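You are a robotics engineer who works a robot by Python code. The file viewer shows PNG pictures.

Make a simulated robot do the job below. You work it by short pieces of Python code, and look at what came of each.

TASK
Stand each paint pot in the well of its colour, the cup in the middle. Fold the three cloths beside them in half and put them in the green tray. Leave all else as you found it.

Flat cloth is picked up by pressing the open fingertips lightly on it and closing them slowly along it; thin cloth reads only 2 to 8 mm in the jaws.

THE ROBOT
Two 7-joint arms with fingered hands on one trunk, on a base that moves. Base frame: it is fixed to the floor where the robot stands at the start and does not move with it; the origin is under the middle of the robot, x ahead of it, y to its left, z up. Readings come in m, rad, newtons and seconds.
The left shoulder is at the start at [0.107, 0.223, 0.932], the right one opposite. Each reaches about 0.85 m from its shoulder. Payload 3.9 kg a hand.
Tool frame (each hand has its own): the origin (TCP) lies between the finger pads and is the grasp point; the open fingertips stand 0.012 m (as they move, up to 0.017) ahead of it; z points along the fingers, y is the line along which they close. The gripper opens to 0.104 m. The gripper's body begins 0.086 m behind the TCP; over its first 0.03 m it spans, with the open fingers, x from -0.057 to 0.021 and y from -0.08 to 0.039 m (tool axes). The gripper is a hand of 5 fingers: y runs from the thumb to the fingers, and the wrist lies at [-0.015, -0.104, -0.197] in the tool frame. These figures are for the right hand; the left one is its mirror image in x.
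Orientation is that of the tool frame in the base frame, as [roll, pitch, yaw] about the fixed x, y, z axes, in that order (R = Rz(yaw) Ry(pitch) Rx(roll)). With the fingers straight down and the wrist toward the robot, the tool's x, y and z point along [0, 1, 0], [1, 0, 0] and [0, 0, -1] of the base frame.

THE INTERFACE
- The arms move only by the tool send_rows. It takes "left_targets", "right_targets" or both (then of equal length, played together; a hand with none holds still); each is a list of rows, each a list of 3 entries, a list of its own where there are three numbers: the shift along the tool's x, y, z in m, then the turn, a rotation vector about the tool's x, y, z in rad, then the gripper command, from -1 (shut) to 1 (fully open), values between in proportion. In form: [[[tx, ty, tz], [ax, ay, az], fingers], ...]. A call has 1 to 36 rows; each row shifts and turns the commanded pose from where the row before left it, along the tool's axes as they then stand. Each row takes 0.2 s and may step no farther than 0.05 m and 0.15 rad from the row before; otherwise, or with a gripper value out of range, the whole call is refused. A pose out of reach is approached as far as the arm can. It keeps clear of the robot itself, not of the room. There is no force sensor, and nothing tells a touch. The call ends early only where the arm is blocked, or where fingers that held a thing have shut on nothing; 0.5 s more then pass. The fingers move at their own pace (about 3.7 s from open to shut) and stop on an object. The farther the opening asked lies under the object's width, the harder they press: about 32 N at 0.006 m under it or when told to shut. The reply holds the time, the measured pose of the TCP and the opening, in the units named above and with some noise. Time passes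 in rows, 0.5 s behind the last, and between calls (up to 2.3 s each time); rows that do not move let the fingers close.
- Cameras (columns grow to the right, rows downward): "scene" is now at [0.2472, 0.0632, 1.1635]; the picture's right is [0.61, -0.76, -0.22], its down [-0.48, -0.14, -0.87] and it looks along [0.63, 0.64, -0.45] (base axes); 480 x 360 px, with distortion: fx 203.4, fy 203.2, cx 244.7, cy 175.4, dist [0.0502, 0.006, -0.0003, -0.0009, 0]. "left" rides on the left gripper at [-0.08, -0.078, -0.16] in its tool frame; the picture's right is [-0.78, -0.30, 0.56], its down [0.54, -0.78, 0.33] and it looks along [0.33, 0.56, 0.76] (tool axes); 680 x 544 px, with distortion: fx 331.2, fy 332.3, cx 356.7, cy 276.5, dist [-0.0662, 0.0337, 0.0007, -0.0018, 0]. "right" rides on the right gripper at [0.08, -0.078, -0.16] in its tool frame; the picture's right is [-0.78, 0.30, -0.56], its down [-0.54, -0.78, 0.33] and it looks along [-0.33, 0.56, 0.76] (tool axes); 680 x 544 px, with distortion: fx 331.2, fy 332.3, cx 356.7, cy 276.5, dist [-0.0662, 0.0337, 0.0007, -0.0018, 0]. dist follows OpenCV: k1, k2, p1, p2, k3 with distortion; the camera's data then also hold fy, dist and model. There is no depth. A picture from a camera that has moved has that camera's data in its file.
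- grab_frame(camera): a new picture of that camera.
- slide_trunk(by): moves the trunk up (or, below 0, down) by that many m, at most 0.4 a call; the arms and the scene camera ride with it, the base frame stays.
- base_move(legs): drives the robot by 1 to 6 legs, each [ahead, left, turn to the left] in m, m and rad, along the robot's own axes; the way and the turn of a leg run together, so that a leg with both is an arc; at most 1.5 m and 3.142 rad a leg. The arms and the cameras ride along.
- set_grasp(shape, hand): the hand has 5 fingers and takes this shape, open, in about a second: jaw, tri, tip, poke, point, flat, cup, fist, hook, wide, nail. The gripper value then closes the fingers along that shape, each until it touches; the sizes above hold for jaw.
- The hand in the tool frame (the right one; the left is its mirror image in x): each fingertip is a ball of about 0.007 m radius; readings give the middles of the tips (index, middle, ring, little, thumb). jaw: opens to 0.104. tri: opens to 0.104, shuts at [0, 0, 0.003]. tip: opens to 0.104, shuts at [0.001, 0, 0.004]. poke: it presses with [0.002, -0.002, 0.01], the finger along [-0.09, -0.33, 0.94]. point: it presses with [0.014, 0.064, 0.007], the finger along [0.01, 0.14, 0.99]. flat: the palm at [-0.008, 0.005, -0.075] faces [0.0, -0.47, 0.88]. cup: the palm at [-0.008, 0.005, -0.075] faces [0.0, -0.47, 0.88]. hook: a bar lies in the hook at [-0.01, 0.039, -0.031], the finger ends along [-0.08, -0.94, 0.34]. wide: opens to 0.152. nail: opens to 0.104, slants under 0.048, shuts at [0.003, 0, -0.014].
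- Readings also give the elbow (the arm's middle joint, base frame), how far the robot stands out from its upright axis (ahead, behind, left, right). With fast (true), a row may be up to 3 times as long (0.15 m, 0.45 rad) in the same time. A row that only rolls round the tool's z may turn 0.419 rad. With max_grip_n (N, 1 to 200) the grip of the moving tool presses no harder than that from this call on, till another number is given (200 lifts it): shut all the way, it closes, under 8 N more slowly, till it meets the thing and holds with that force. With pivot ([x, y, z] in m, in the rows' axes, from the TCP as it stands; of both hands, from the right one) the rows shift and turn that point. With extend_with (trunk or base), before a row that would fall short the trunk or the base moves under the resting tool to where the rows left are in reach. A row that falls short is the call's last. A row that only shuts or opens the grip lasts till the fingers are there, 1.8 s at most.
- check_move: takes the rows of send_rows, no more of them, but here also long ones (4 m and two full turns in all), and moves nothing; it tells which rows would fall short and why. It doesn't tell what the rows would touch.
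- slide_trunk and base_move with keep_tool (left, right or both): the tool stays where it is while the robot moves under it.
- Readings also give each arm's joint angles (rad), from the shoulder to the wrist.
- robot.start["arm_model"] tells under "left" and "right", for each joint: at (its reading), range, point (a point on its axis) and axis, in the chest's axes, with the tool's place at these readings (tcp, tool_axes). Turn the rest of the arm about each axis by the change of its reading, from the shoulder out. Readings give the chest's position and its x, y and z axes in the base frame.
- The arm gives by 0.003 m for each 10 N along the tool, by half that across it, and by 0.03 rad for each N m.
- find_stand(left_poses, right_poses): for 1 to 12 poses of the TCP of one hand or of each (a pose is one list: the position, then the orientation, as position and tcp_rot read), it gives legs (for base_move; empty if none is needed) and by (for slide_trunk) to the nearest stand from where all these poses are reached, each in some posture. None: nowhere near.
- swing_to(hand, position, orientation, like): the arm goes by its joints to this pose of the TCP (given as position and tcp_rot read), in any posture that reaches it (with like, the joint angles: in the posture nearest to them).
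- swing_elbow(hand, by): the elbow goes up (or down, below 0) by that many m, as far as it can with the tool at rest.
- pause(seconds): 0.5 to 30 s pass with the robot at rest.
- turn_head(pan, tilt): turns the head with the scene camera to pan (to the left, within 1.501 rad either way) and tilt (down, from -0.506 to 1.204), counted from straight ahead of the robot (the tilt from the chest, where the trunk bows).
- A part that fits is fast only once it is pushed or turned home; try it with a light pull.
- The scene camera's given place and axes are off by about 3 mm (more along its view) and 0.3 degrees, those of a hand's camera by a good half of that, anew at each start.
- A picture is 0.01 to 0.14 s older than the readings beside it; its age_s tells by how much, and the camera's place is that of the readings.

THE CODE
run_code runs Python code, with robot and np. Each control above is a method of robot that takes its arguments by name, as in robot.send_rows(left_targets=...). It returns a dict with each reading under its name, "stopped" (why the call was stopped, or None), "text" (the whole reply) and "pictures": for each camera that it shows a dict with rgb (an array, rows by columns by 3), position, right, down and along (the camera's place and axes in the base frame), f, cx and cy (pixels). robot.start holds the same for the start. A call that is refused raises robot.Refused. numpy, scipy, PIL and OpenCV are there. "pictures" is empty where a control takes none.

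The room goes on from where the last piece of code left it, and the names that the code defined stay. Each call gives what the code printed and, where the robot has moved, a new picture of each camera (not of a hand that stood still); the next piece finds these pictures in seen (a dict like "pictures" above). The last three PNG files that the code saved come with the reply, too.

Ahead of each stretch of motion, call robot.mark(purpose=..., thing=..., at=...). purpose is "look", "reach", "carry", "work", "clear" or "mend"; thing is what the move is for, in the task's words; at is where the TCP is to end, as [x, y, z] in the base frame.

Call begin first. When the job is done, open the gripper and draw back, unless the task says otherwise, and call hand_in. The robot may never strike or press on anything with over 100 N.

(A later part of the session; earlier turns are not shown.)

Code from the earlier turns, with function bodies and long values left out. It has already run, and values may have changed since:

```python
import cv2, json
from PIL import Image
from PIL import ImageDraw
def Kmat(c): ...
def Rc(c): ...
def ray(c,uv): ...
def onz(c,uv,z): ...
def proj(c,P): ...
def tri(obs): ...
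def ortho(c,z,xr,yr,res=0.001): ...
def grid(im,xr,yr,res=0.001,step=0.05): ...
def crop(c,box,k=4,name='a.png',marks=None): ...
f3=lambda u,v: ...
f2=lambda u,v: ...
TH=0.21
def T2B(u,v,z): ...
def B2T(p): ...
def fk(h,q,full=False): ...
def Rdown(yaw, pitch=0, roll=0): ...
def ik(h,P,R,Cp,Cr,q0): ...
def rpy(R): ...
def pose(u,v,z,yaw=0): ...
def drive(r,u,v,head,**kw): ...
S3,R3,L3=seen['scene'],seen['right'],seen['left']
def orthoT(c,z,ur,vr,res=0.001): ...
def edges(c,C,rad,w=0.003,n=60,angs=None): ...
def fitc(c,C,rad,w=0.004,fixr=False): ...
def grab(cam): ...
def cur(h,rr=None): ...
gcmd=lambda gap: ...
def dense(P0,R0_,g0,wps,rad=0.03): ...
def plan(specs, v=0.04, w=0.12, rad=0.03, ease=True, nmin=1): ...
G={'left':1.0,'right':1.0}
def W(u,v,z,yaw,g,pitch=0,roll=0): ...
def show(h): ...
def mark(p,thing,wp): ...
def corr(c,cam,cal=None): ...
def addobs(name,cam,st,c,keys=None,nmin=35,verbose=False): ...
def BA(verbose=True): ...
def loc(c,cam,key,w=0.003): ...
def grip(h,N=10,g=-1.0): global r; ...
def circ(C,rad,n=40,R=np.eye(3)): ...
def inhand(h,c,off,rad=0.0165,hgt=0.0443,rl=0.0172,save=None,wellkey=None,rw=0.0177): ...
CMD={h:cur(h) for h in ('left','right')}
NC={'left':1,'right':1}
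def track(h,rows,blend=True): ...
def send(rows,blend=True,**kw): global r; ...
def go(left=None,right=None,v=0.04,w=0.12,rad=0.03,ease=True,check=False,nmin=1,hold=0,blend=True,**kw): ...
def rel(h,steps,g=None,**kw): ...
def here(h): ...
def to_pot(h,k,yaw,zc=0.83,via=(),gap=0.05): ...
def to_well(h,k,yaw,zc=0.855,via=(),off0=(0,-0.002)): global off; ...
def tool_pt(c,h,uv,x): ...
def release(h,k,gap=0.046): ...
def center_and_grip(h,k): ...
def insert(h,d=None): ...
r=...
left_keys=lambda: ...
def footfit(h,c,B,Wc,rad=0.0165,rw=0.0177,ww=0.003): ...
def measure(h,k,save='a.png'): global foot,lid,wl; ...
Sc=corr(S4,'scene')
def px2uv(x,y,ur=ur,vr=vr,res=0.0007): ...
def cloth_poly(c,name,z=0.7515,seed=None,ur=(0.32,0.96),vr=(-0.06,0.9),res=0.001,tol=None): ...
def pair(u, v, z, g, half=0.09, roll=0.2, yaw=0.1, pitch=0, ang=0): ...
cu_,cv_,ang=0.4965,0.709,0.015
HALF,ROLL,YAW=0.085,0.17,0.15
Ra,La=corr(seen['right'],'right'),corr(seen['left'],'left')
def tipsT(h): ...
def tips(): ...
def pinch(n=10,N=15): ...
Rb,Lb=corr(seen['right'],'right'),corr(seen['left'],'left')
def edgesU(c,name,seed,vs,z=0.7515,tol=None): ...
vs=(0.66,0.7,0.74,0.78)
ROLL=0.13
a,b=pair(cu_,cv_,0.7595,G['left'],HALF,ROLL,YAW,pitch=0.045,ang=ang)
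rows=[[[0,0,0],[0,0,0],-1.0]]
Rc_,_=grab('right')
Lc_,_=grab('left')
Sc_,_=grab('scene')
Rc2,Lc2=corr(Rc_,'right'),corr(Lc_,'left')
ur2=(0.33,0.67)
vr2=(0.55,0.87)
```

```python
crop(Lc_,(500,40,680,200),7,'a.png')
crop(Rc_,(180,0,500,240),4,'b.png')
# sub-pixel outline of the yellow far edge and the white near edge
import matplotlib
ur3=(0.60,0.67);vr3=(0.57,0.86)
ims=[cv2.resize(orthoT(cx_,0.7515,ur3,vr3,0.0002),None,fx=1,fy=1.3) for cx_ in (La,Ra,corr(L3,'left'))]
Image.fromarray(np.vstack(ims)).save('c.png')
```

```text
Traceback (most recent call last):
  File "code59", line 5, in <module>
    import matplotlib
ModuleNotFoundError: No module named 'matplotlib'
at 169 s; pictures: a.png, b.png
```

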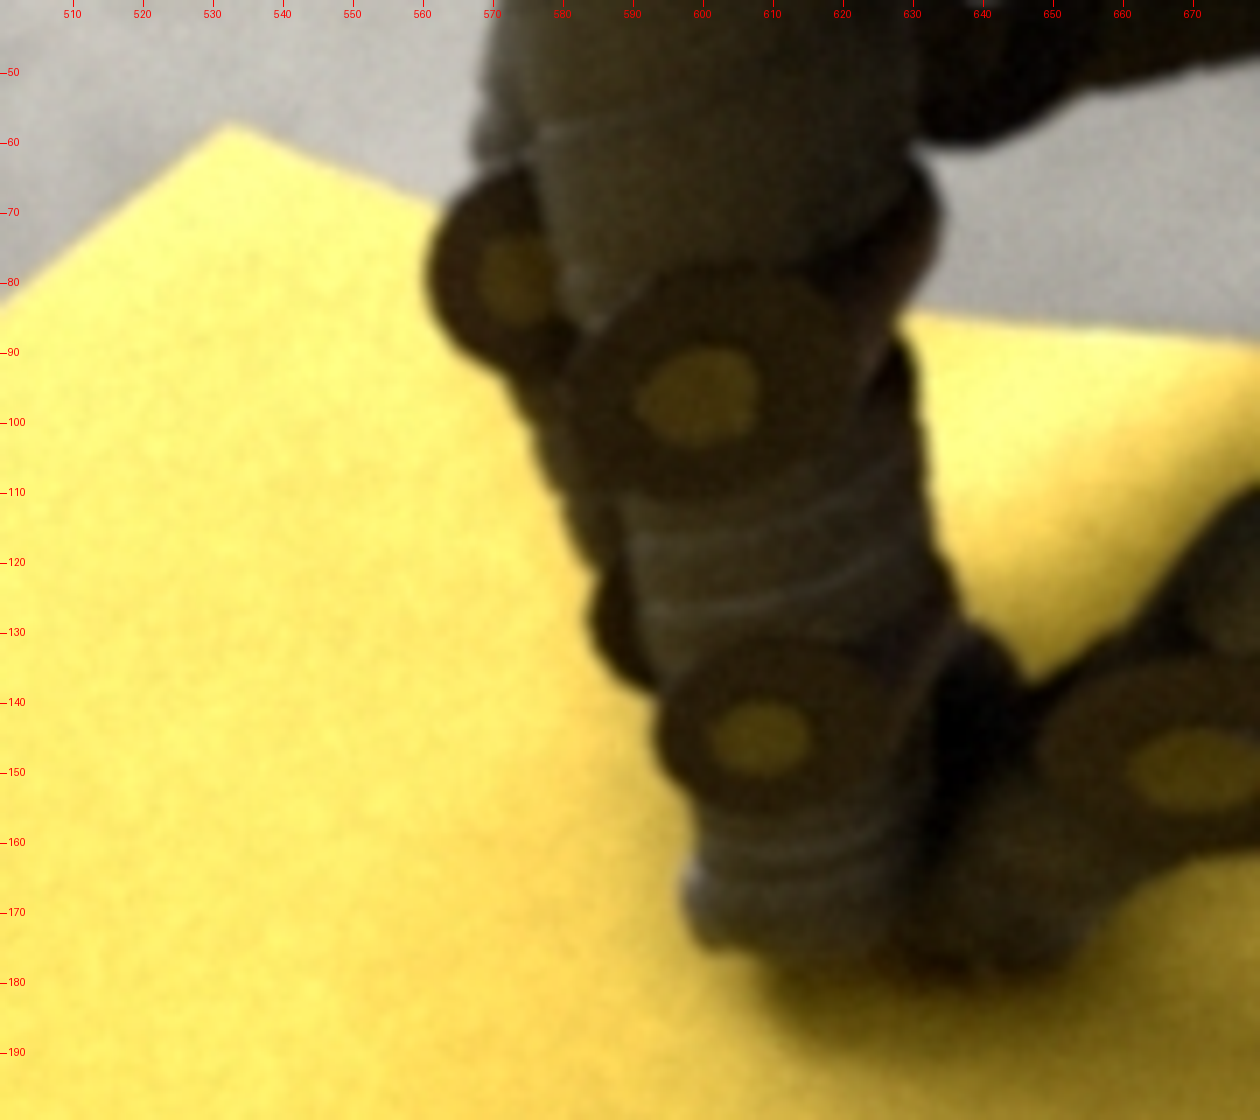

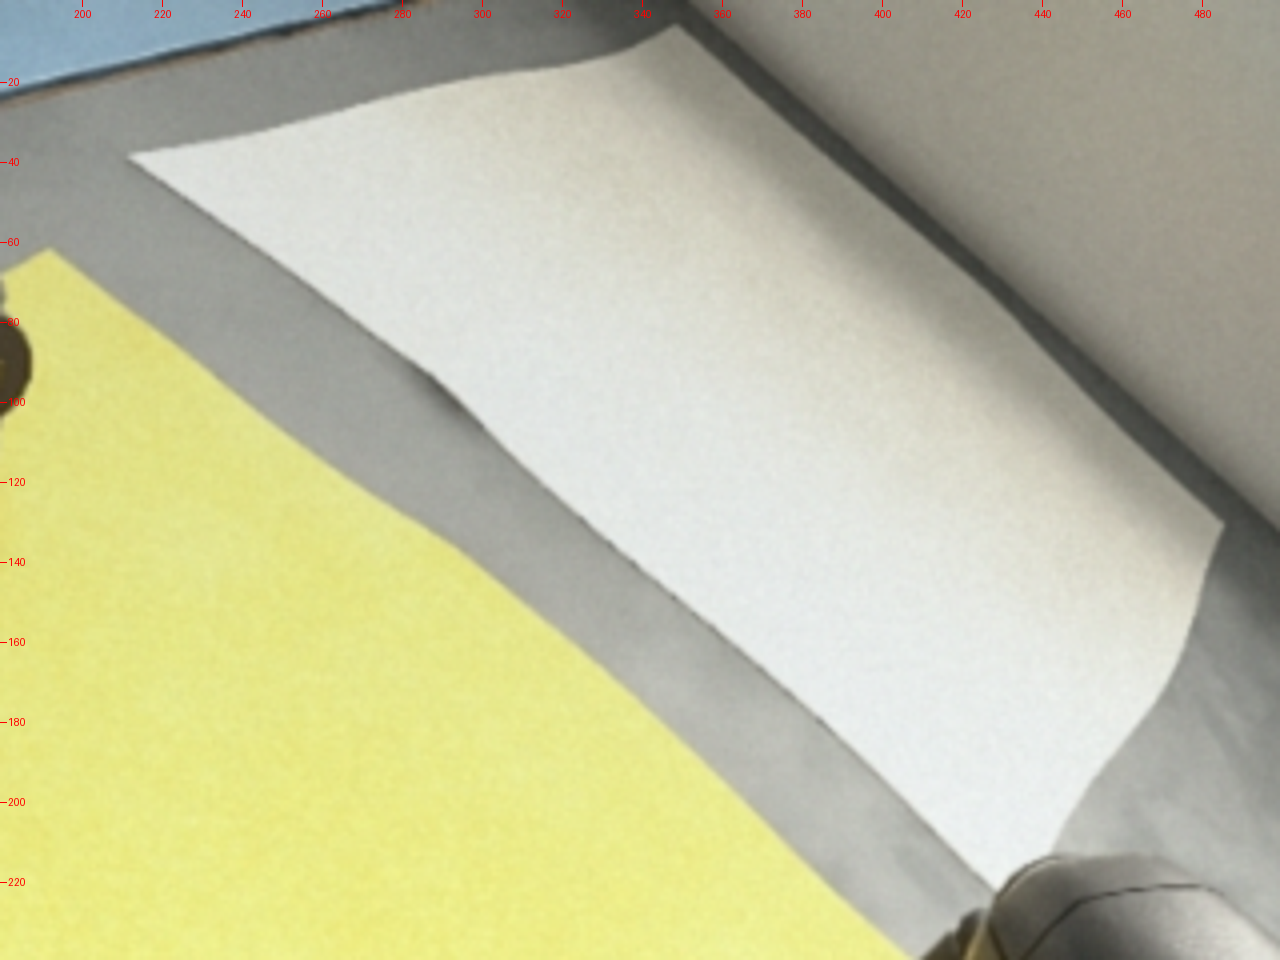

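```python
HALF,ROLL,YAW=0.092,0.04,0.22
cu_=0.494;g=gcmd(0.09)
mark('mend','yellow cloth',T2B(cu_,cv_,0.761))
a0,b0=pair(0.4965,cv_,0.772,g,0.088,0.1,0.17,pitch=0.03,ang=ang)
a1,b1=pair(cu_,cv_,0.774,g,HALF,ROLL,YAW,pitch=0.015,ang=ang)
a,b=pair(cu_,cv_,0.7612,g,HALF,ROLL,YAW,pitch=0.015,ang=ang)
print(np.linalg.norm(b[0]+b[1]@[0.08,-0.078,-0.16]-a[0]-a[1]@[-0.08,-0.078,-0.16]))
G['left']=G['right']=g
go(left=[a0,a1],right=[b0,b1],v=0.004,blend=False,hold=10,max_grip_n=25);tips()
go(left=[a],right=[b],v=0.004,blend=False);tips()
print(r['left_fingertips'],r['right_fingertips'])
```

```text
0.07557702294681277
left t 173.1 uvz [0.4935 0.8012 0.7726] rot [-0.042 -0.016 -0.203] gap 0.0932 q [ 1.48  1.59 -2.03  2.12  0.71 -0.48  0.83] elb [0.18 0.98 1.13] stop None
right t 173.1 uvz [0.4969 0.6174 0.7731] rot [0.042 0.002 0.232] gap 0.093 q [ 1.17 -0.14 -1.7   1.61 -2.69  1.49 -1.53] elb [0.45 0.27 0.99] stop None
left cmd [0.4926 0.801  0.774 ] tips [0.5429 0.7817 0.7691 0.5472 0.7993 0.7683 0.4417 0.8115 0.7694]
right cmd [0.4954 0.617  0.774 ] tips [0.5442 0.6384 0.7687 0.5498 0.6209 0.769  0.4448 0.6057 0.7703]
left t 174.6 uvz [0.4913 0.8006 0.7623] rot [-0.039 -0.017 -0.204] gap 0.0872 q [ 1.45  1.57 -2.05  2.1   0.64 -0.46  0.89] elb [0.18 0.98 1.13] stop None
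right t 174.6 uvz [0.4951 0.6174 0.7628] rot [0.044 0.003 0.233] gap 0.0877 q [ 1.13 -0.13 -1.7   1.6  -2.72  1.48 -1.55] elb [0.44 0.27 0.98] stop None
left cmd [0.4926 0.801  0.7612] tips [0.5312 0.7842 0.7578 0.5375 0.8002 0.7574 0.4449 0.8112 0.7574]
right cmd [0.4954 0.617  0.7612] tips [0.5382 0.6358 0.7579 0.5401 0.619  0.7583 0.4528 0.6074 0.757 ]
[[-0.0077, 0.0424, 0.0052], [0.0092, 0.0453, 0.0049], [0.0246, -0.007, -0.0581], [0.0362, -0.0085, -0.0642], [0.0012, -0.0476, 0.0044]] [[0.0077, 0.0462, 0.0055], [-0.009, 0.0442, 0.0044], [-0.0249, -0.0073, -0.0582], [-0.0362, -0.0078, -0.0641], [-0.0002, -0.0435, 0.0055]]
at 175 s; pictures: scene, right, left
```

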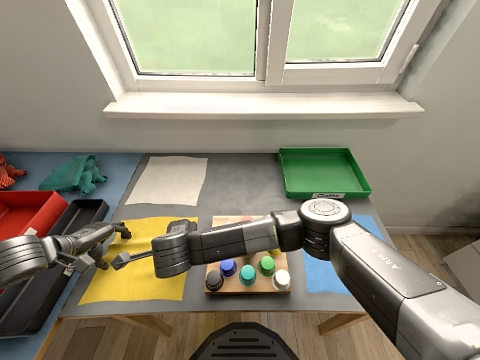

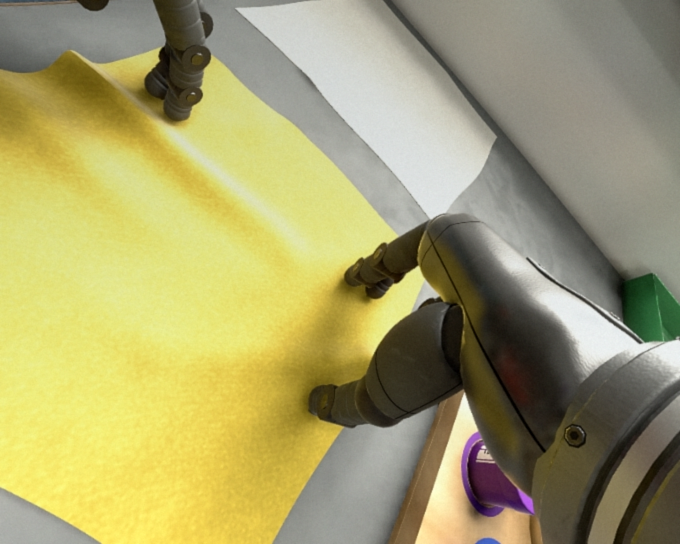

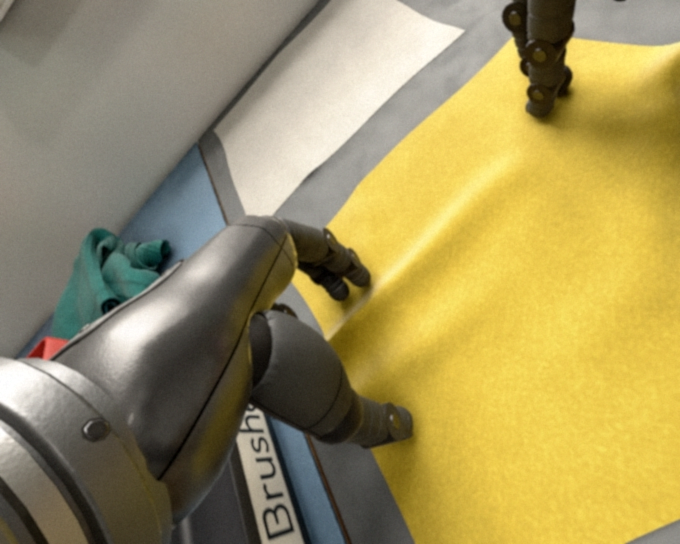

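```python
Rd,Ld,Sd=corr(seen['right'],'right'),corr(seen['left'],'left'),corr(seen['scene'],'scene')
vs=(0.61,0.66,0.7,0.74,0.78,0.81)
for n,cx_ in (('R',Rd),('L',Ld),('S',Sd)): print(n,edgesU(cx_,'yellow',(0.4,0.71),vs))
ur2=(0.33,0.67);vr2=(0.55,0.87)
Image.fromarray(np.hstack([np.array(grid(orthoT(cx_,0.7515,ur2,vr2,0.0007),ur2,vr2,0.0007,0.02)) for cx_ in (Ld,Rd,Sd)])).save('c.png')
```

```text
R [0.386 0.63  0.368 0.602 0.375 0.605 0.405 0.604 0.436 0.595 0.46  0.595]
code2:36: RuntimeWarning: overflow encountered in cast
  return cv2.remap(np.ascontiguousarray(c['rgb']),u.reshape(X.shape).astype('f4'),v.reshape(X.shape).astype('f4'),cv2.INTER_CUBIC)
L [0.476 0.601 0.433 0.603 0.399 0.605 0.367 0.605 0.377 0.596 0.39  0.621]
S [0.363 0.605 0.365 0.607 0.364 0.609 0.365 0.607 0.366 0.6   0.363 0.598]
at 175 s; pictures: c.png
```

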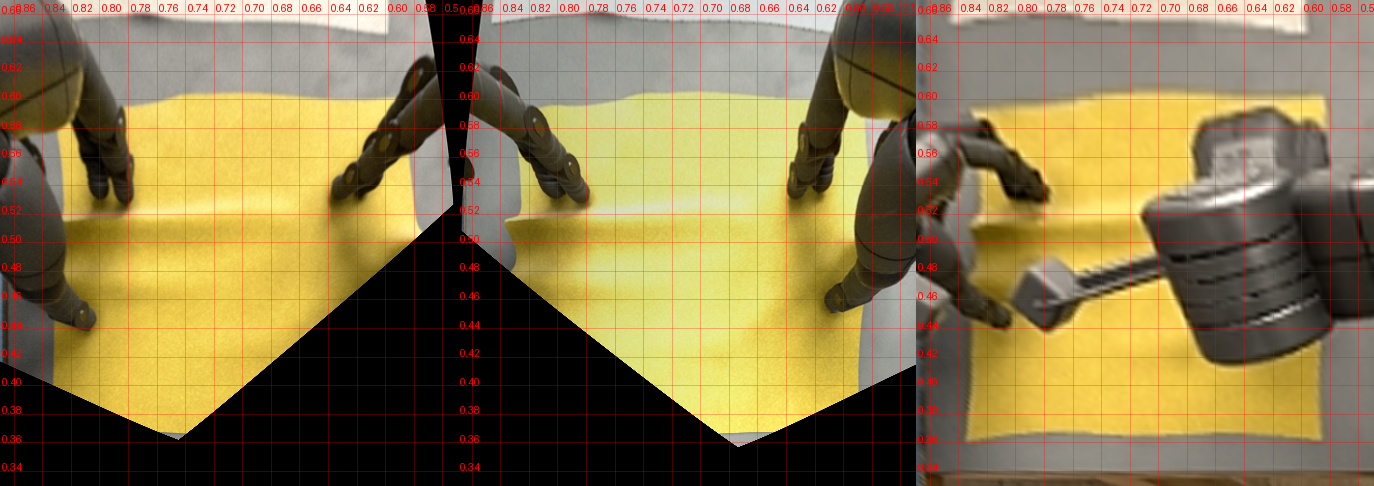

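```python
cu_=0.481
a0,b0=pair(0.493,cv_,0.768,g,HALF,ROLL,YAW,pitch=0.015,ang=ang)
a1,b1=pair(cu_,cv_,0.768,g,HALF,ROLL,YAW,pitch=0.015,ang=ang)
a,b=pair(cu_,cv_,0.7612,g,HALF,ROLL,YAW,pitch=0.015,ang=ang)
go(left=[a0,a1,a],right=[b0,b1,b],v=0.004,rad=0.003,blend=False);tips()
Sd=corr(grab('scene')[0],'scene');print(edgesU(Sd,'yellow',(0.4,0.71),vs))
mark('work','yellow cloth',T2B(cu_,cv_,0.761))
pinch(n=20,N=25)
print(r['left_fingertips'],r['right_fingertips'])
```

```text
left t 177.2 uvz [0.48   0.801  0.7617] rot [-0.038 -0.021 -0.204] gap 0.0882 q [ 1.44  1.6  -2.05  2.13  0.6  -0.45  0.91] elb [0.17 0.98 1.13] stop None
right t 177.2 uvz [0.4832 0.6168 0.7621] rot [0.043 0.    0.232] gap 0.0915 q [ 1.12 -0.14 -1.71  1.63 -2.74  1.52 -1.53] elb [0.44 0.27 0.98] stop None
left cmd [0.4796 0.801  0.7612] tips [0.5291 0.781  0.7584 0.5317 0.8001 0.7578 0.4277 0.8113 0.7584]
right cmd [0.4824 0.617  0.7612] tips [0.5318 0.637  0.7594 0.5361 0.6203 0.7586 0.4316 0.604  0.7586]
[0.362 0.605 0.365 0.607 0.364 0.609 0.365 0.608 0.366 0.6   0.363 0.598]
resync [ 0.0009 -0.0001  0.0009]
left t 182.1 uvz [0.4805 0.8007 0.7621] rot [-0.041 -0.02  -0.204] gap 0.0722 q [ 1.44  1.6  -2.05  2.13  0.6  -0.45  0.91] elb [0.17 0.98 1.13] stop stopped in row 5 (left hand): the held thing left the tool; the commanded pose is now the measured one
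resync [0.0013 0.0003 0.    ]
right t 182.1 uvz [0.4837 0.617  0.7612] rot [ 0.042 -0.005  0.235] gap 0.0325 q [ 1.12 -0.14 -1.71  1.63 -2.75  1.52 -1.53] elb [0.44 0.27 0.98] stop stopped in row 5 (left hand): the held thing left the tool; the commanded pose is now the measured one
left cmd [0.4805 0.8007 0.7621] tips [0.5194 0.7828 0.7591 0.5227 0.7999 0.7585 0.4303 0.8112 0.7597]
right cmd [0.4837 0.617  0.7612] tips [0.5024 0.6283 0.7597 0.5041 0.6121 0.7607 0.4789 0.6191 0.7641]
[[-0.0095, 0.0417, 0.0039], [0.0079, 0.0415, 0.0037], [0.0251, -0.0066, -0.0551], [0.0354, -0.0078, -0.0609], [0.0001, -0.0513, 0.0019]] [[0.0066, 0.0207, 0.002], [-0.0095, 0.0186, 0.0004], [-0.0247, -0.0073, -0.0601], [-0.0356, -0.0084, -0.0648], [0.0033, -0.0042, -0.0028]]
at 183 s; pictures: scene, right, left
```

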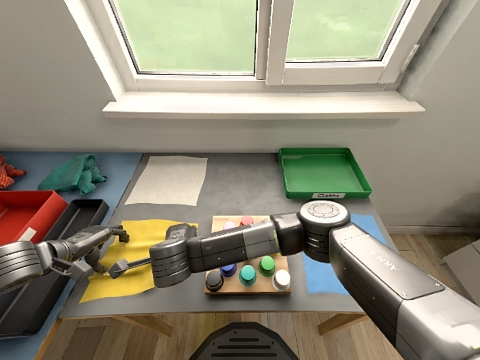

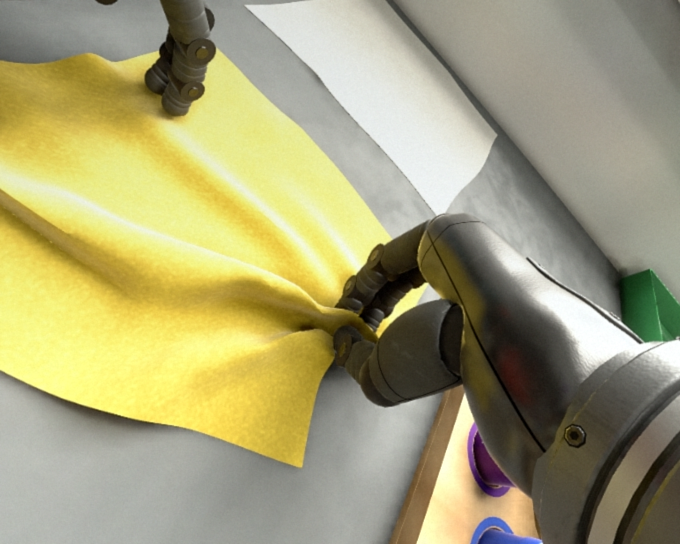

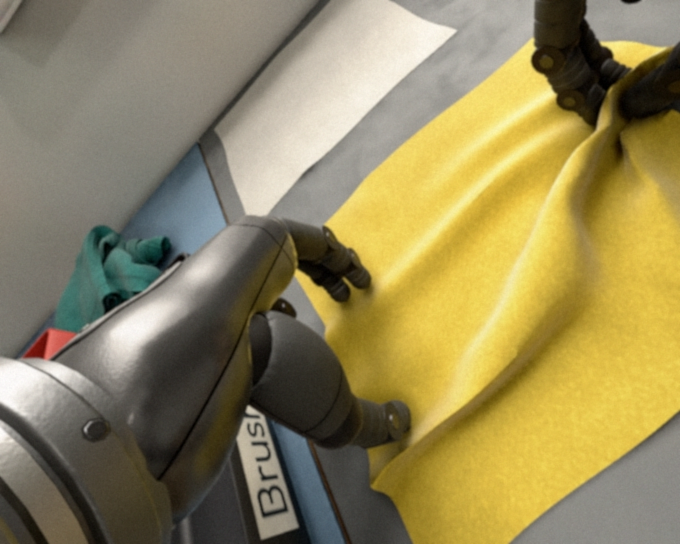

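```python
P,R=CMD['left'];d=[float(x) for x in R.T@np.array([0,0,-0.0012])]
rowsL=[[d,[0,0,0],gcmd(0.072)],[[0,0,0],[0,0,0],-1.0]]
rowsR=[[[0,0,0],[0,0,0],-1.0]]*2
send({'left_targets':rowsL,'right_targets':rowsR},False,max_grip_n=25);tips()
print(r['left_fingertips'],r['right_fingertips'])
```

```text
left t 187.9 uvz [0.4813 0.8007 0.76  ] rot [-0.041 -0.018 -0.203] gap 0.011 q [ 1.44  1.59 -2.05  2.13  0.59 -0.45  0.92] elb [0.17 0.98 1.13] stop None
right t 187.9 uvz [0.4836 0.6171 0.762 ] rot [ 0.042 -0.007  0.235] gap 0.0668 q [ 1.12 -0.14 -1.71  1.63 -2.75  1.52 -1.53] elb [0.44 0.27 0.98] stop None
left cmd [0.4805 0.8007 0.7609] tips [0.4772 0.7932 0.7587 0.4899 0.8088 0.7617 0.471  0.8042 0.7605]
right cmd [0.4837 0.617  0.7612] tips [0.5213 0.6354 0.7591 0.5243 0.6176 0.758  0.4422 0.6079 0.7584]
[[-0.0081, -0.0025, 0.0016], [0.0096, 0.0068, -0.0021], [0.0237, -0.0071, -0.0591], [0.0358, -0.0066, -0.0655], [0.0014, -0.0108, -0.0007]] [[0.0089, 0.0409, 0.0039], [-0.0091, 0.0397, 0.0043], [-0.025, -0.006, -0.0561], [-0.0365, -0.0078, -0.062], [0.0006, -0.0424, 0.003]]
at 188 s; pictures: scene, right, left
```

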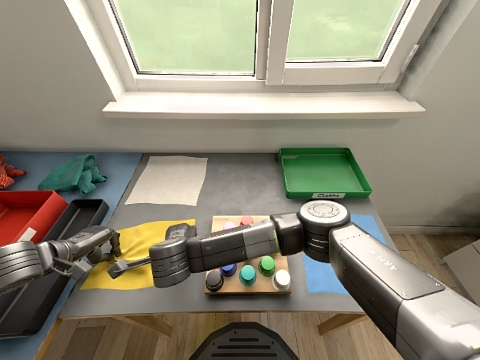

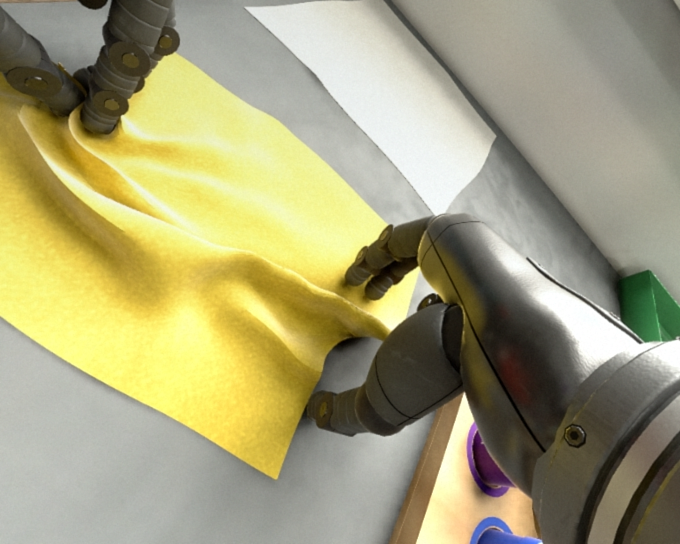

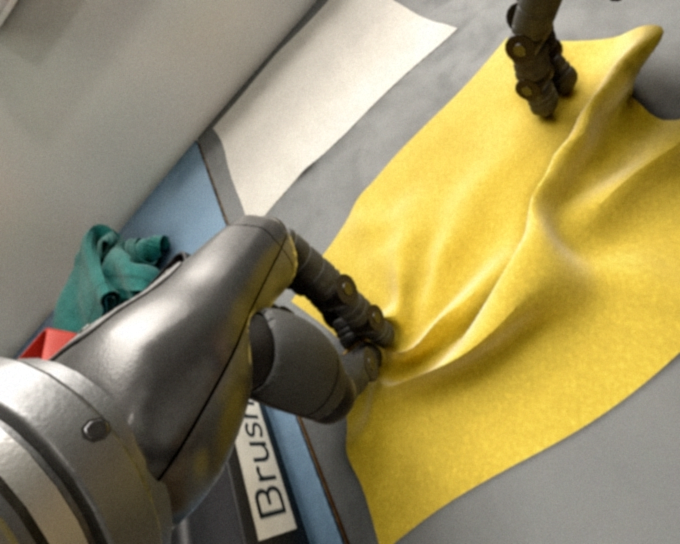

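```python
Re,ge=grab('right');Le,_=grab('left');Se,_=grab('scene')
print(ge['text'])
ur2=(0.33,0.67);vr2=(0.55,0.87)
Image.fromarray(np.hstack([np.array(grid(orthoT(corr(cx_,cam),0.7515,ur2,vr2,0.0007),ur2,vr2,0.0007,0.02)) for cx_,cam in ((Le,'left'),(Re,'right'),(Se,'scene'))])).save('c.png')
crop(Re,(0,20,480,500),2,'a.png')
c=robot.check_move(right_targets=[[[0,0,0],[0,0,0],-1.0]]);print(c['text'])
```

```text
taken
every row is in reach
right fingertips at the last pose, as now bent (base frame): [[0.378, 0.731, 0.759], [0.386, 0.715, 0.758], [0.349, 0.677, 0.816], [0.353, 0.666, 0.822], [0.307, 0.687, 0.758]]
at 194 s; pictures: scene, c.png, a.png
```

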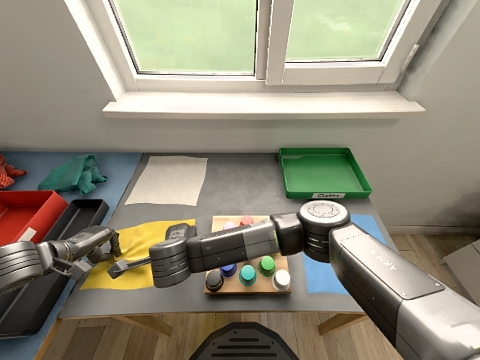

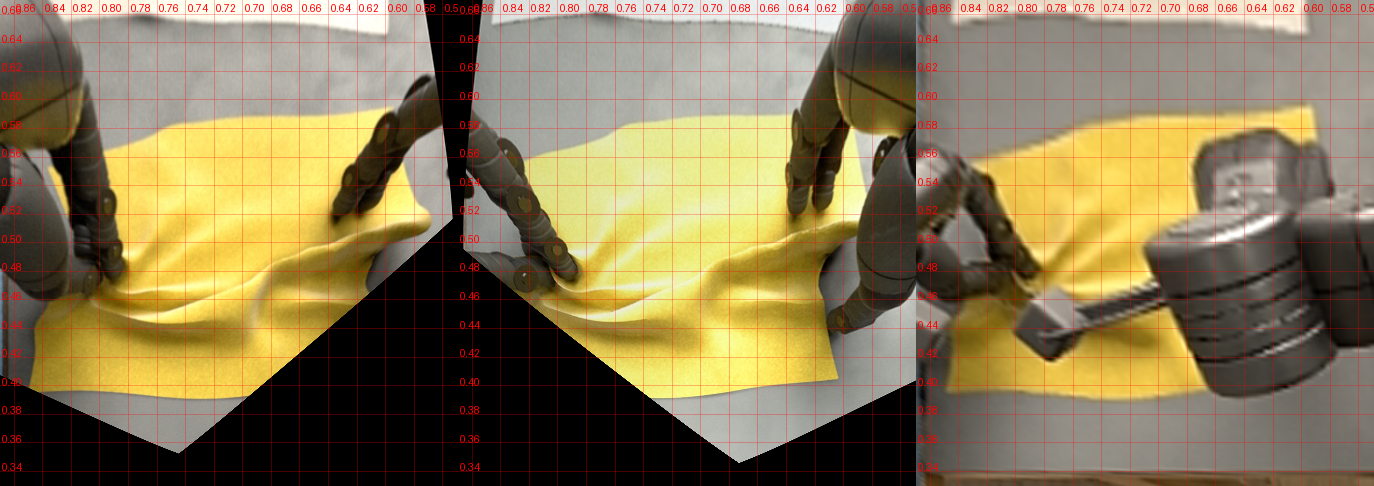

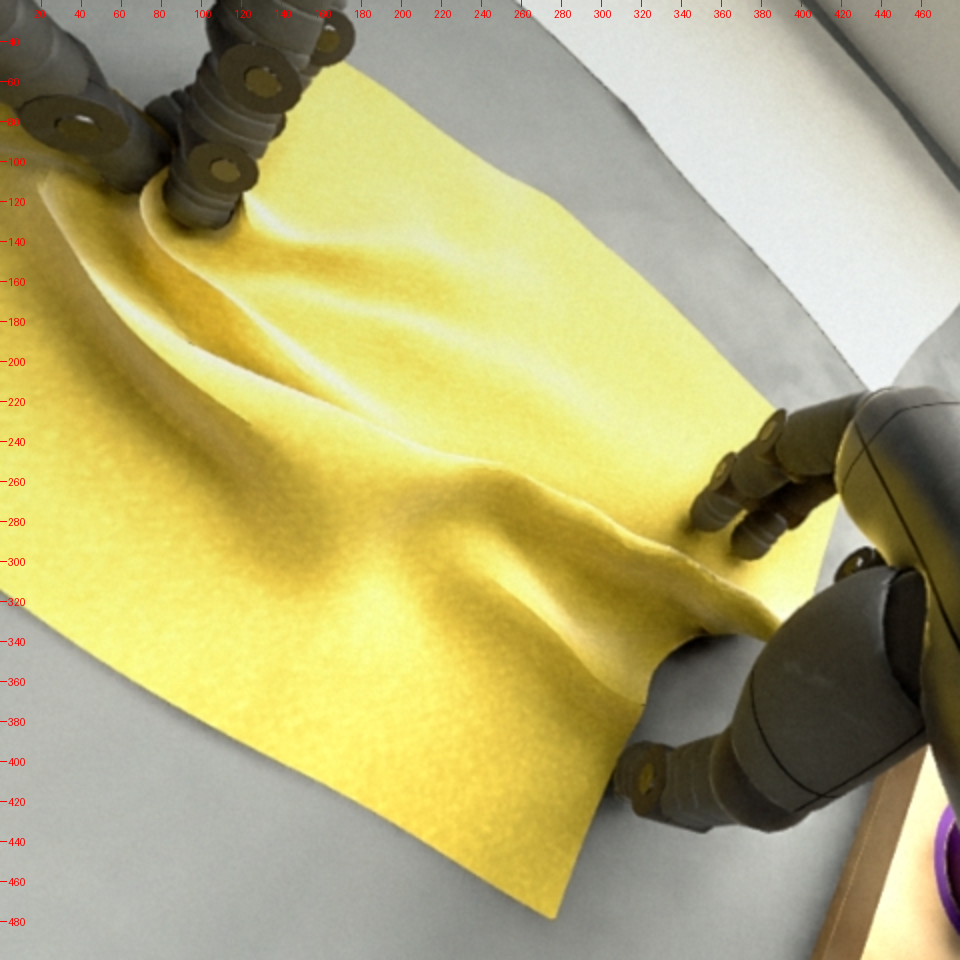

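```python
g=gcmd(0.067);G['right']=g
mark('mend','yellow cloth',T2B(0.492,0.632,0.765))
go(right=[W(0.484,0.617,0.772,0.235,g,0.015,0.06),W(0.492,0.632,0.772,0.235,g,0.015,0.1),W(0.492,0.632,0.7655,0.235,g,0.015,0.1)],v=0.006,rad=0.005,blend=False);tips()
send({'right_targets':[[[0,0,0],[0,0,0],-1.0]]},False,max_grip_n=25);tips()
```

```text
right t 197.4 uvz [0.4917 0.6322 0.7656] rot [0.102 0.006 0.235] gap 0.067 q [ 1.12 -0.14 -1.69  1.6  -2.75  1.45 -1.52] elb [0.44 0.27 0.98] stop None
left cmd [0.4805 0.8007 0.7609] tips [0.478  0.7915 0.7578 0.4897 0.8089 0.7605 0.4733 0.8044 0.7608]
right cmd [0.492  0.632  0.7655] tips [0.5294 0.6507 0.7633 0.5337 0.6333 0.7611 0.4503 0.6233 0.762 ]
right t 200.9 uvz [0.4916 0.6319 0.7655] rot [0.102 0.004 0.235] gap 0.0 q [ 1.12 -0.14 -1.69  1.6  -2.75  1.45 -1.52] elb [0.44 0.27 0.98] stop None
left cmd [0.4805 0.8007 0.7609] tips [0.478  0.7915 0.7578 0.4897 0.8089 0.7605 0.4733 0.8044 0.7608]
right cmd [0.492  0.632  0.7655] tips [0.4887 0.6406 0.7631 0.4955 0.6256 0.7599 0.4808 0.6294 0.7622]
at 201 s; pictures: scene, right
```

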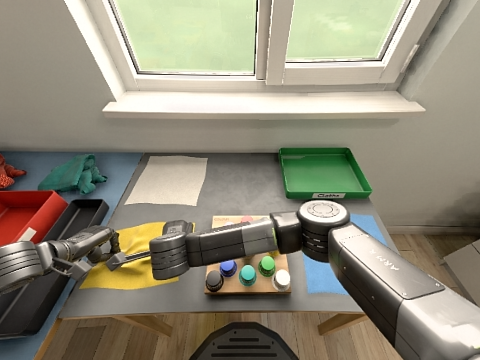

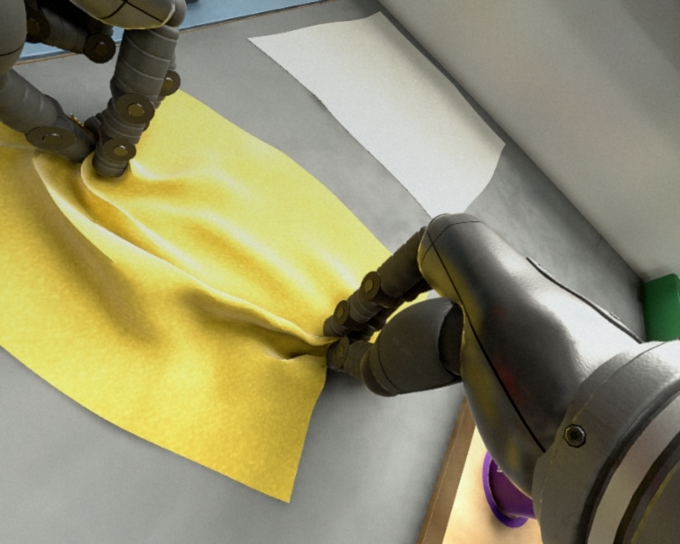

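```python
mark('work','yellow cloth',T2B(0.5,0.715,0.90))
HALF,ROLL,YAW=0.086,0.13,0.12
a0,b0=pair(0.487,0.716,0.80,-1,0.085,0.1,0.18,pitch=0.0,ang=0.04)
a,b=pair(0.50,0.715,0.90,-1,HALF,ROLL,YAW,pitch=0.0,ang=0)
go(left=[a0,a],right=[b0,b],v=0.014);tips()
```

```text
left t 204.4 uvz [0.5005 0.8011 0.8994] rot [-0.123 -0.032 -0.119] gap 0.0037 q [ 1.59  1.74 -1.68  2.24  1.28 -0.8   0.52] elb [0.13 0.98 1.14] stop None
right t 204.4 uvz [0.5002 0.6291 0.9008] rot [0.124 0.028 0.127] gap 0.0 q [ 1.45 -0.17 -1.56  1.72 -2.4   1.64 -1.39] elb [0.47 0.28 1.08] stop None
left cmd [0.5002 0.801  0.8997] tips [0.4978 0.7915 0.897  0.5081 0.81   0.898  0.4921 0.8042 0.8991]
right cmd [0.5001 0.6291 0.9004] tips [0.4982 0.6382 0.8987 0.5021 0.6224 0.8951 0.4891 0.6279 0.8977]
at 205 s; pictures: scene, right, left
```

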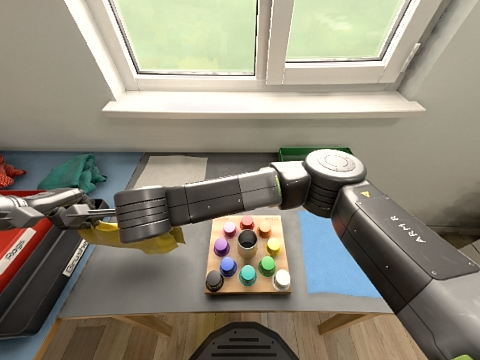

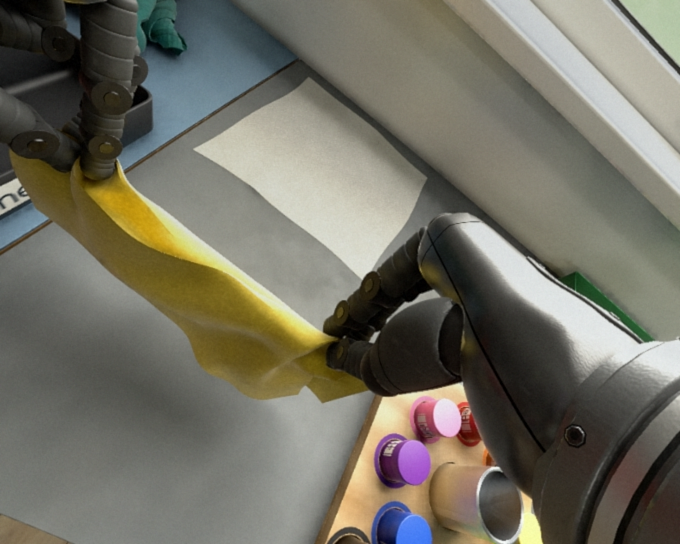

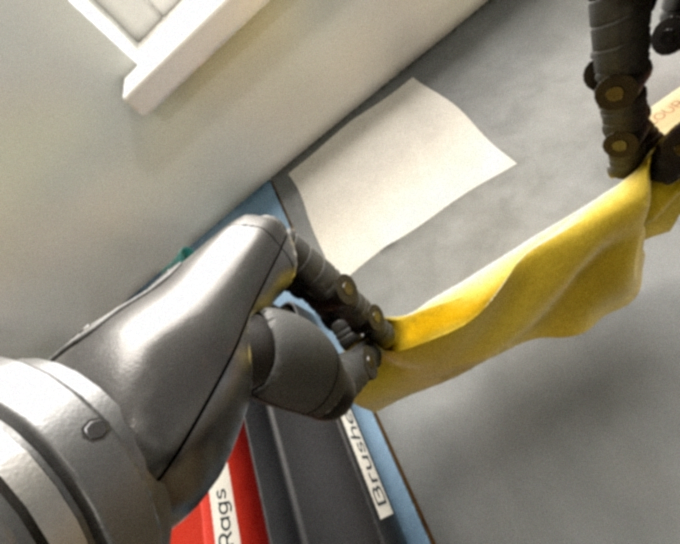

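```python
Rf,_=grab('right');Lf,_=grab('left');Sf,_=grab('scene')
crop(Rf,(0,120,400,430),3,'a.png');crop(Lf,(330,130,680,430),3,'b.png');crop(Sf,(60,190,210,275),8,'c.png')
for h,c_,pts in (('right',Rf,[(322,404),(298,393),(250,398),(200,362)]),('left',Lf,[(376,410),(645,238),(637,300),(578,335)])):
    cc=corr(c_,h)
    for uv in pts:
        d=B2T(ray(cc,uv));o_=B2T(cc['position']);print(h,uv,o_+d*(0.5-o_[0])/d[0])
```

```text
right (322, 404) [0.5    0.5774 0.7466]
right (298, 393) [0.5    0.601  0.7331]
right (250, 398) [0.5    0.6211 0.5706]
right (200, 362) [0.5    0.704  0.5988]
left (376, 410) [0.5    0.8579 0.7698]
left (645, 238) [0.5    0.5896 0.7661]
left (637, 300) [0.5    0.5359 0.5318]
left (578, 335) [0.5    0.6279 0.5441]
at 205 s; pictures: a.png, b.png, c.png
```

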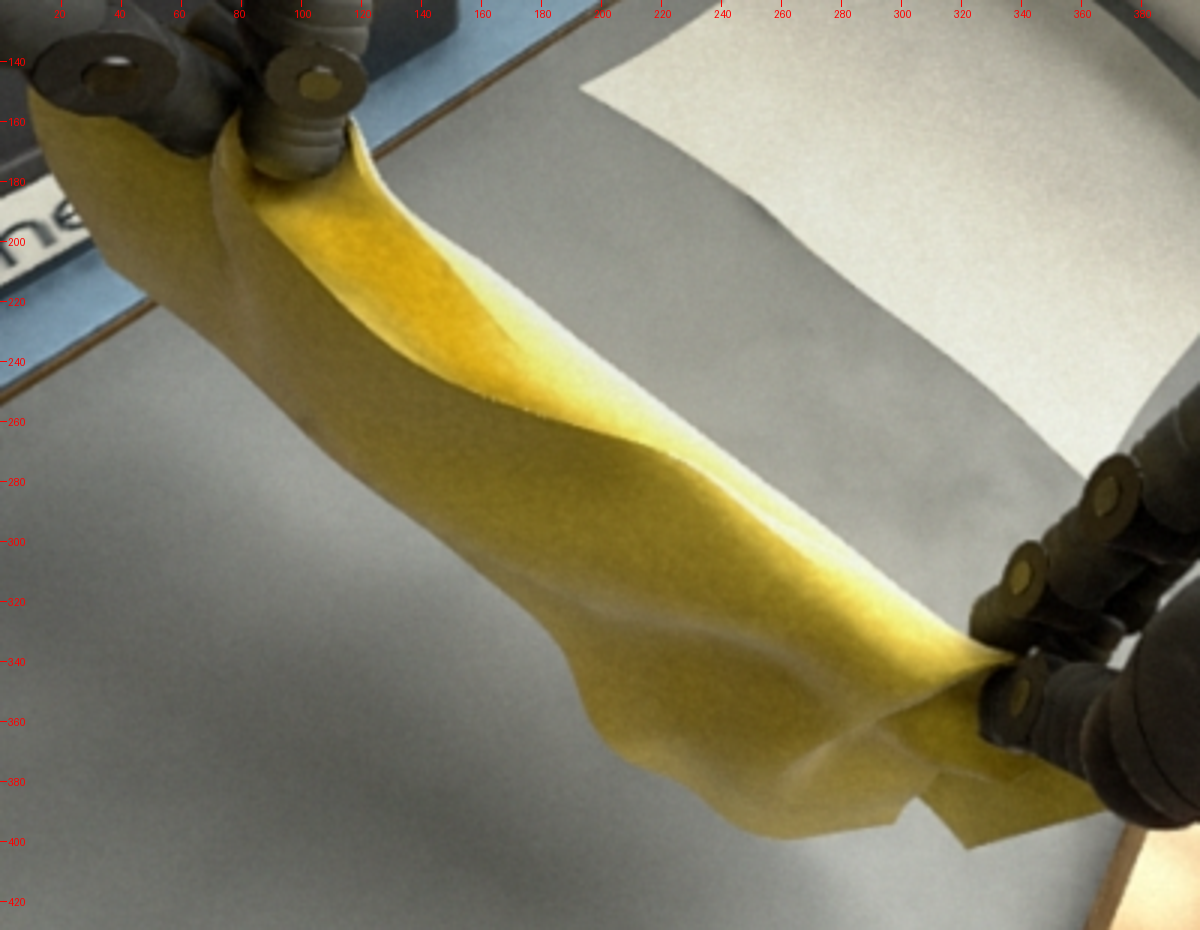

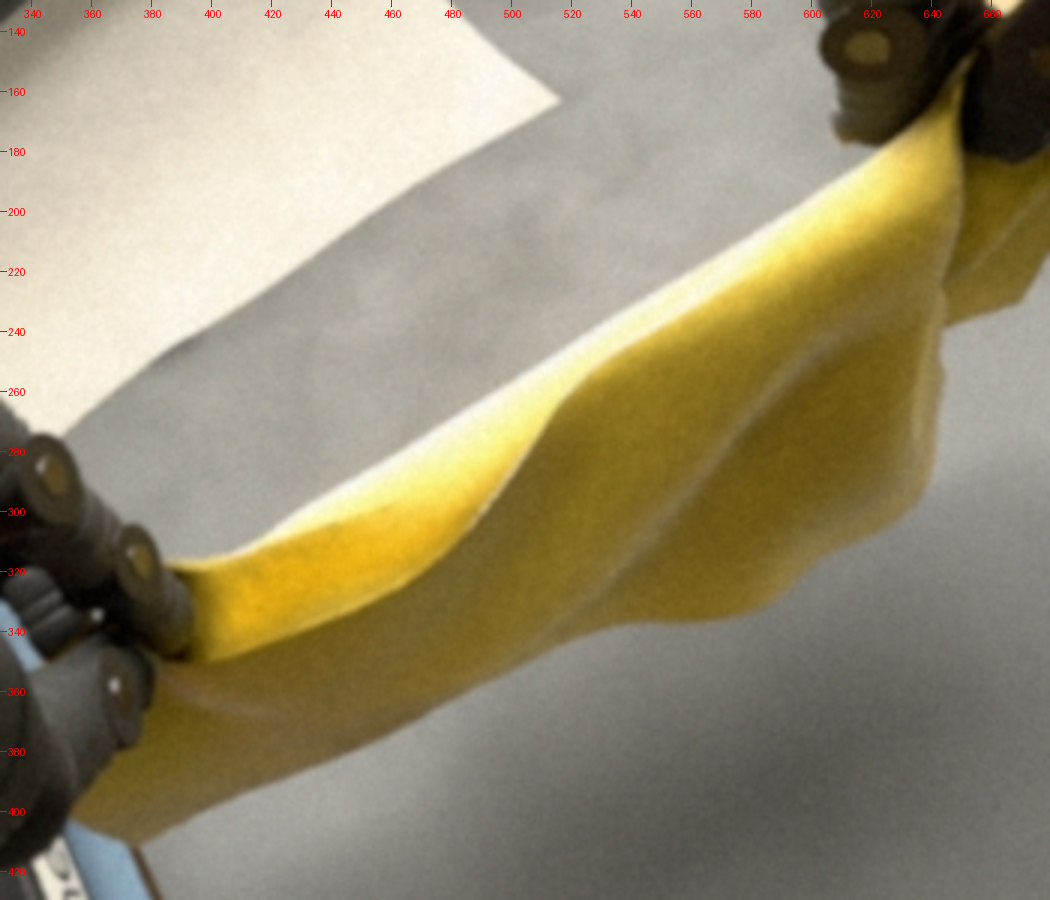

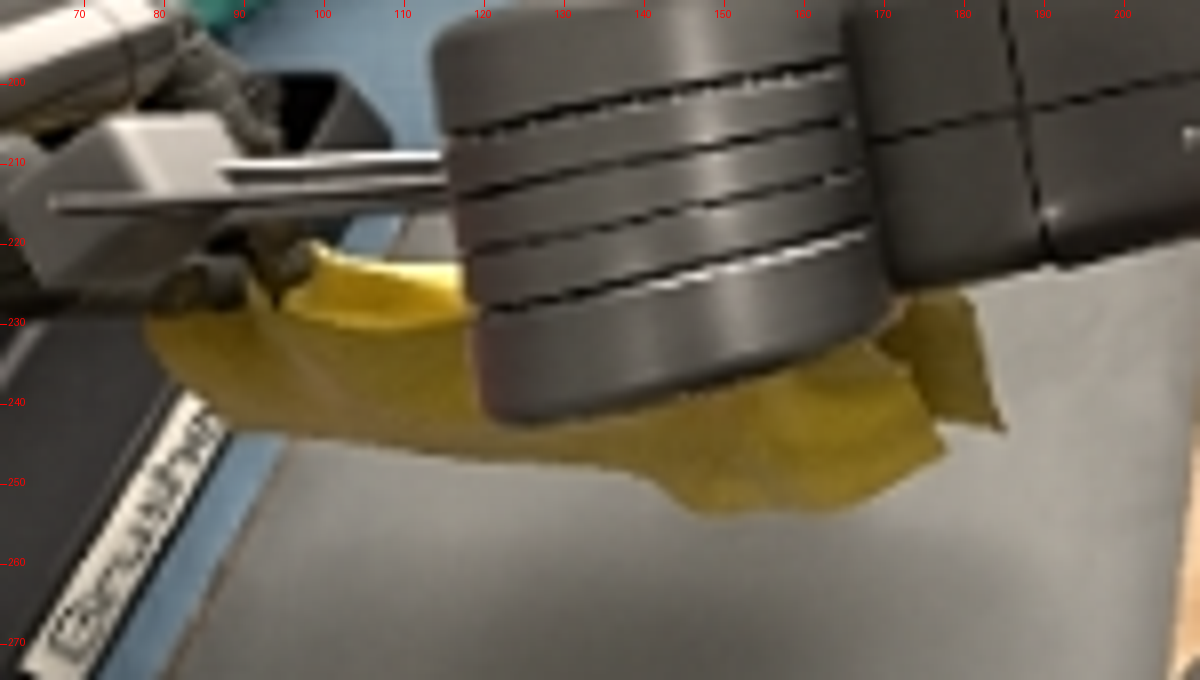

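```python
Rg,Lg,Sg=corr(Rf,'right'),corr(Lf,'left'),corr(Sf,'scene')
for n,ob in (('near right corner',[(Rg,(298,393)),(Sg,(177.3,246))]),('far right corner',[(Rg,(322,403)),(Sg,(184.7,243.3))]),('near left corner',[(Lg,(376,410)),(Rg,(35,208)),(Sg,(87,243))]),('near bulge',[(Rg,(203,366)),(Lg,(583,332)),(Sg,(147,253.5))])):
    P_,e_=tri(ob);print(n,B2T(P_),e_)
crop(Rf,(310,270,500,430),5,'a.png')
P,R=cur('right')
pts=np.array([[0.0,y_,z_] for y_ in np.arange(-0.07,0.01,0.01) for z_ in np.arange(-0.07,0.011,0.01)])
I=crop(Rf,(310,290,520,450),5,None,proj(Rg,P+pts@R.T));d=ImageDraw.Draw(I)
for p_,uv in zip(pts,proj(Rg,P+pts@R.T)): d.text(((uv[0]-310)*5+4,(uv[1]-290)*5),'%d,%d'%(round(p_[1]*100),round(p_[2]*100)),fill=(0,255,255))
I.save('a.png')
```

```text
near right corner [0.4842 0.6149 0.7933] [0.9, 0.3]
far right corner [0.4871 0.5941 0.8004] [0.6, 0.2]
near left corner [0.486  0.8402 0.8193] [0.6, 2.1, 0.6]
near bulge [0.4605 0.6871 0.8036] [3.2, 2.6, 0.3]
at 205 s; pictures: a.png
```

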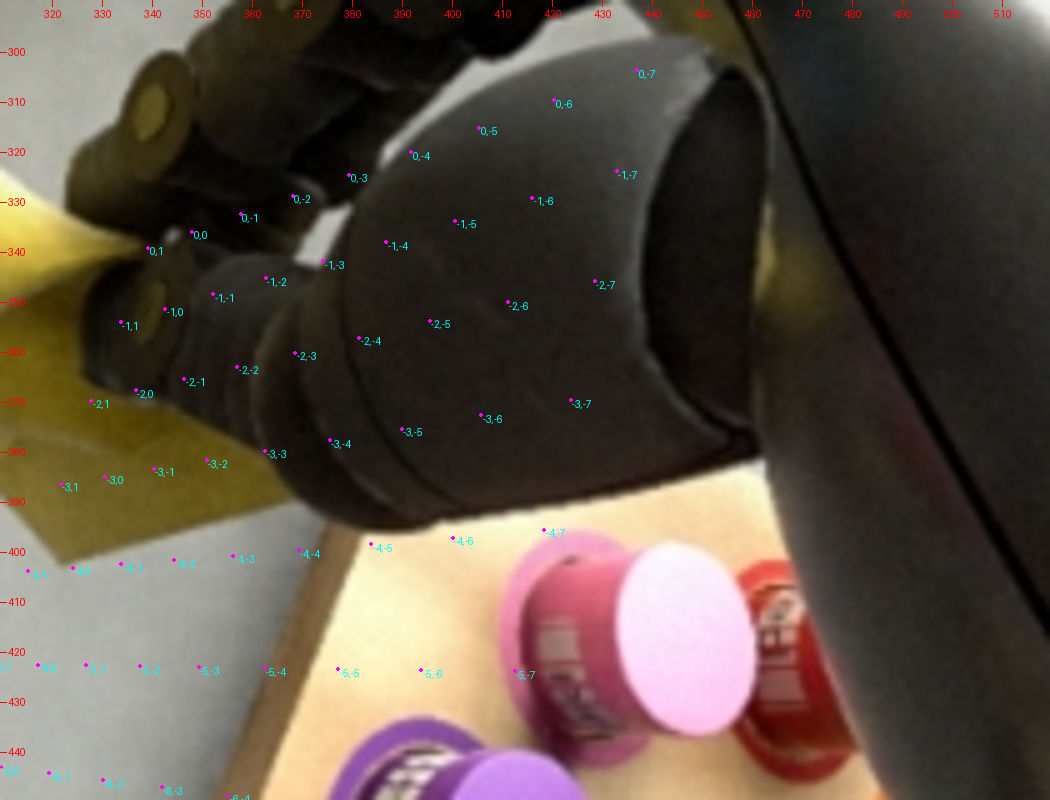

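```python
mark('carry','yellow cloth',T2B(0.75,0.134,0.785))
w1=pair(0.57,0.67,0.945,-1,HALF,ROLL,YAW,pitch=0.05);w2=pair(0.69,0.5,0.945,-1,HALF,ROLL,YAW,pitch=0.2);w3=pair(0.74,0.335,0.94,-1,HALF,ROLL,YAW,pitch=0.3)
go(left=[w1[0],w2[0],w3[0]],right=[w1[1],w2[1],w3[1]],v=0.03,rad=0.05)
assert r['stopped'] is None
def redrive(u,v,head=TH,**kw):
    global r
    r=drive(r,u,v,head,**kw)
    x,y,hd=r['robot x, y, heading'];print('base',B2T([x,y,0]),hd,r['stopped'],r['time'])
    for h in ('left','right'): CMD[h]=cur(h);NC[h]=1;show(h)
redrive(0.115,0.235)
```

```text
left t 209.9 uvz [0.7412 0.4209 0.9404] rot [-0.063 -0.323 -0.132] gap 0.0035 q [ 1.56  0.4  -1.6   1.63  0.6  -1.07  1.41] elb [0.47 0.76 1.11] stop None
right t 209.9 uvz [0.7387 0.249  0.9381] rot [ 0.196 -0.27   0.113] gap 0.0 q [ 1.5   0.88 -1.53  1.78 -2.41  0.83 -2.02] elb [ 0.38 -0.03  1.11] stop None
base [0.1153 0.2359 0.    ] 0.218 None 212.5
left t 212.5 uvz [0.7265 0.2319 0.9402] rot [-0.063 -0.323 -0.123] gap 0.0035 q [ 1.56  0.4  -1.6   1.63  0.6  -1.07  1.41] elb [0.45 0.57 1.11] stop None
right t 212.5 uvz [0.7263 0.0597 0.9384] rot [ 0.198 -0.27   0.119] gap 0.0 q [ 1.5   0.88 -1.53  1.78 -2.41  0.83 -2.02] elb [ 0.37 -0.22  1.11] stop None
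at 213 s; pictures: scene, right, left
```

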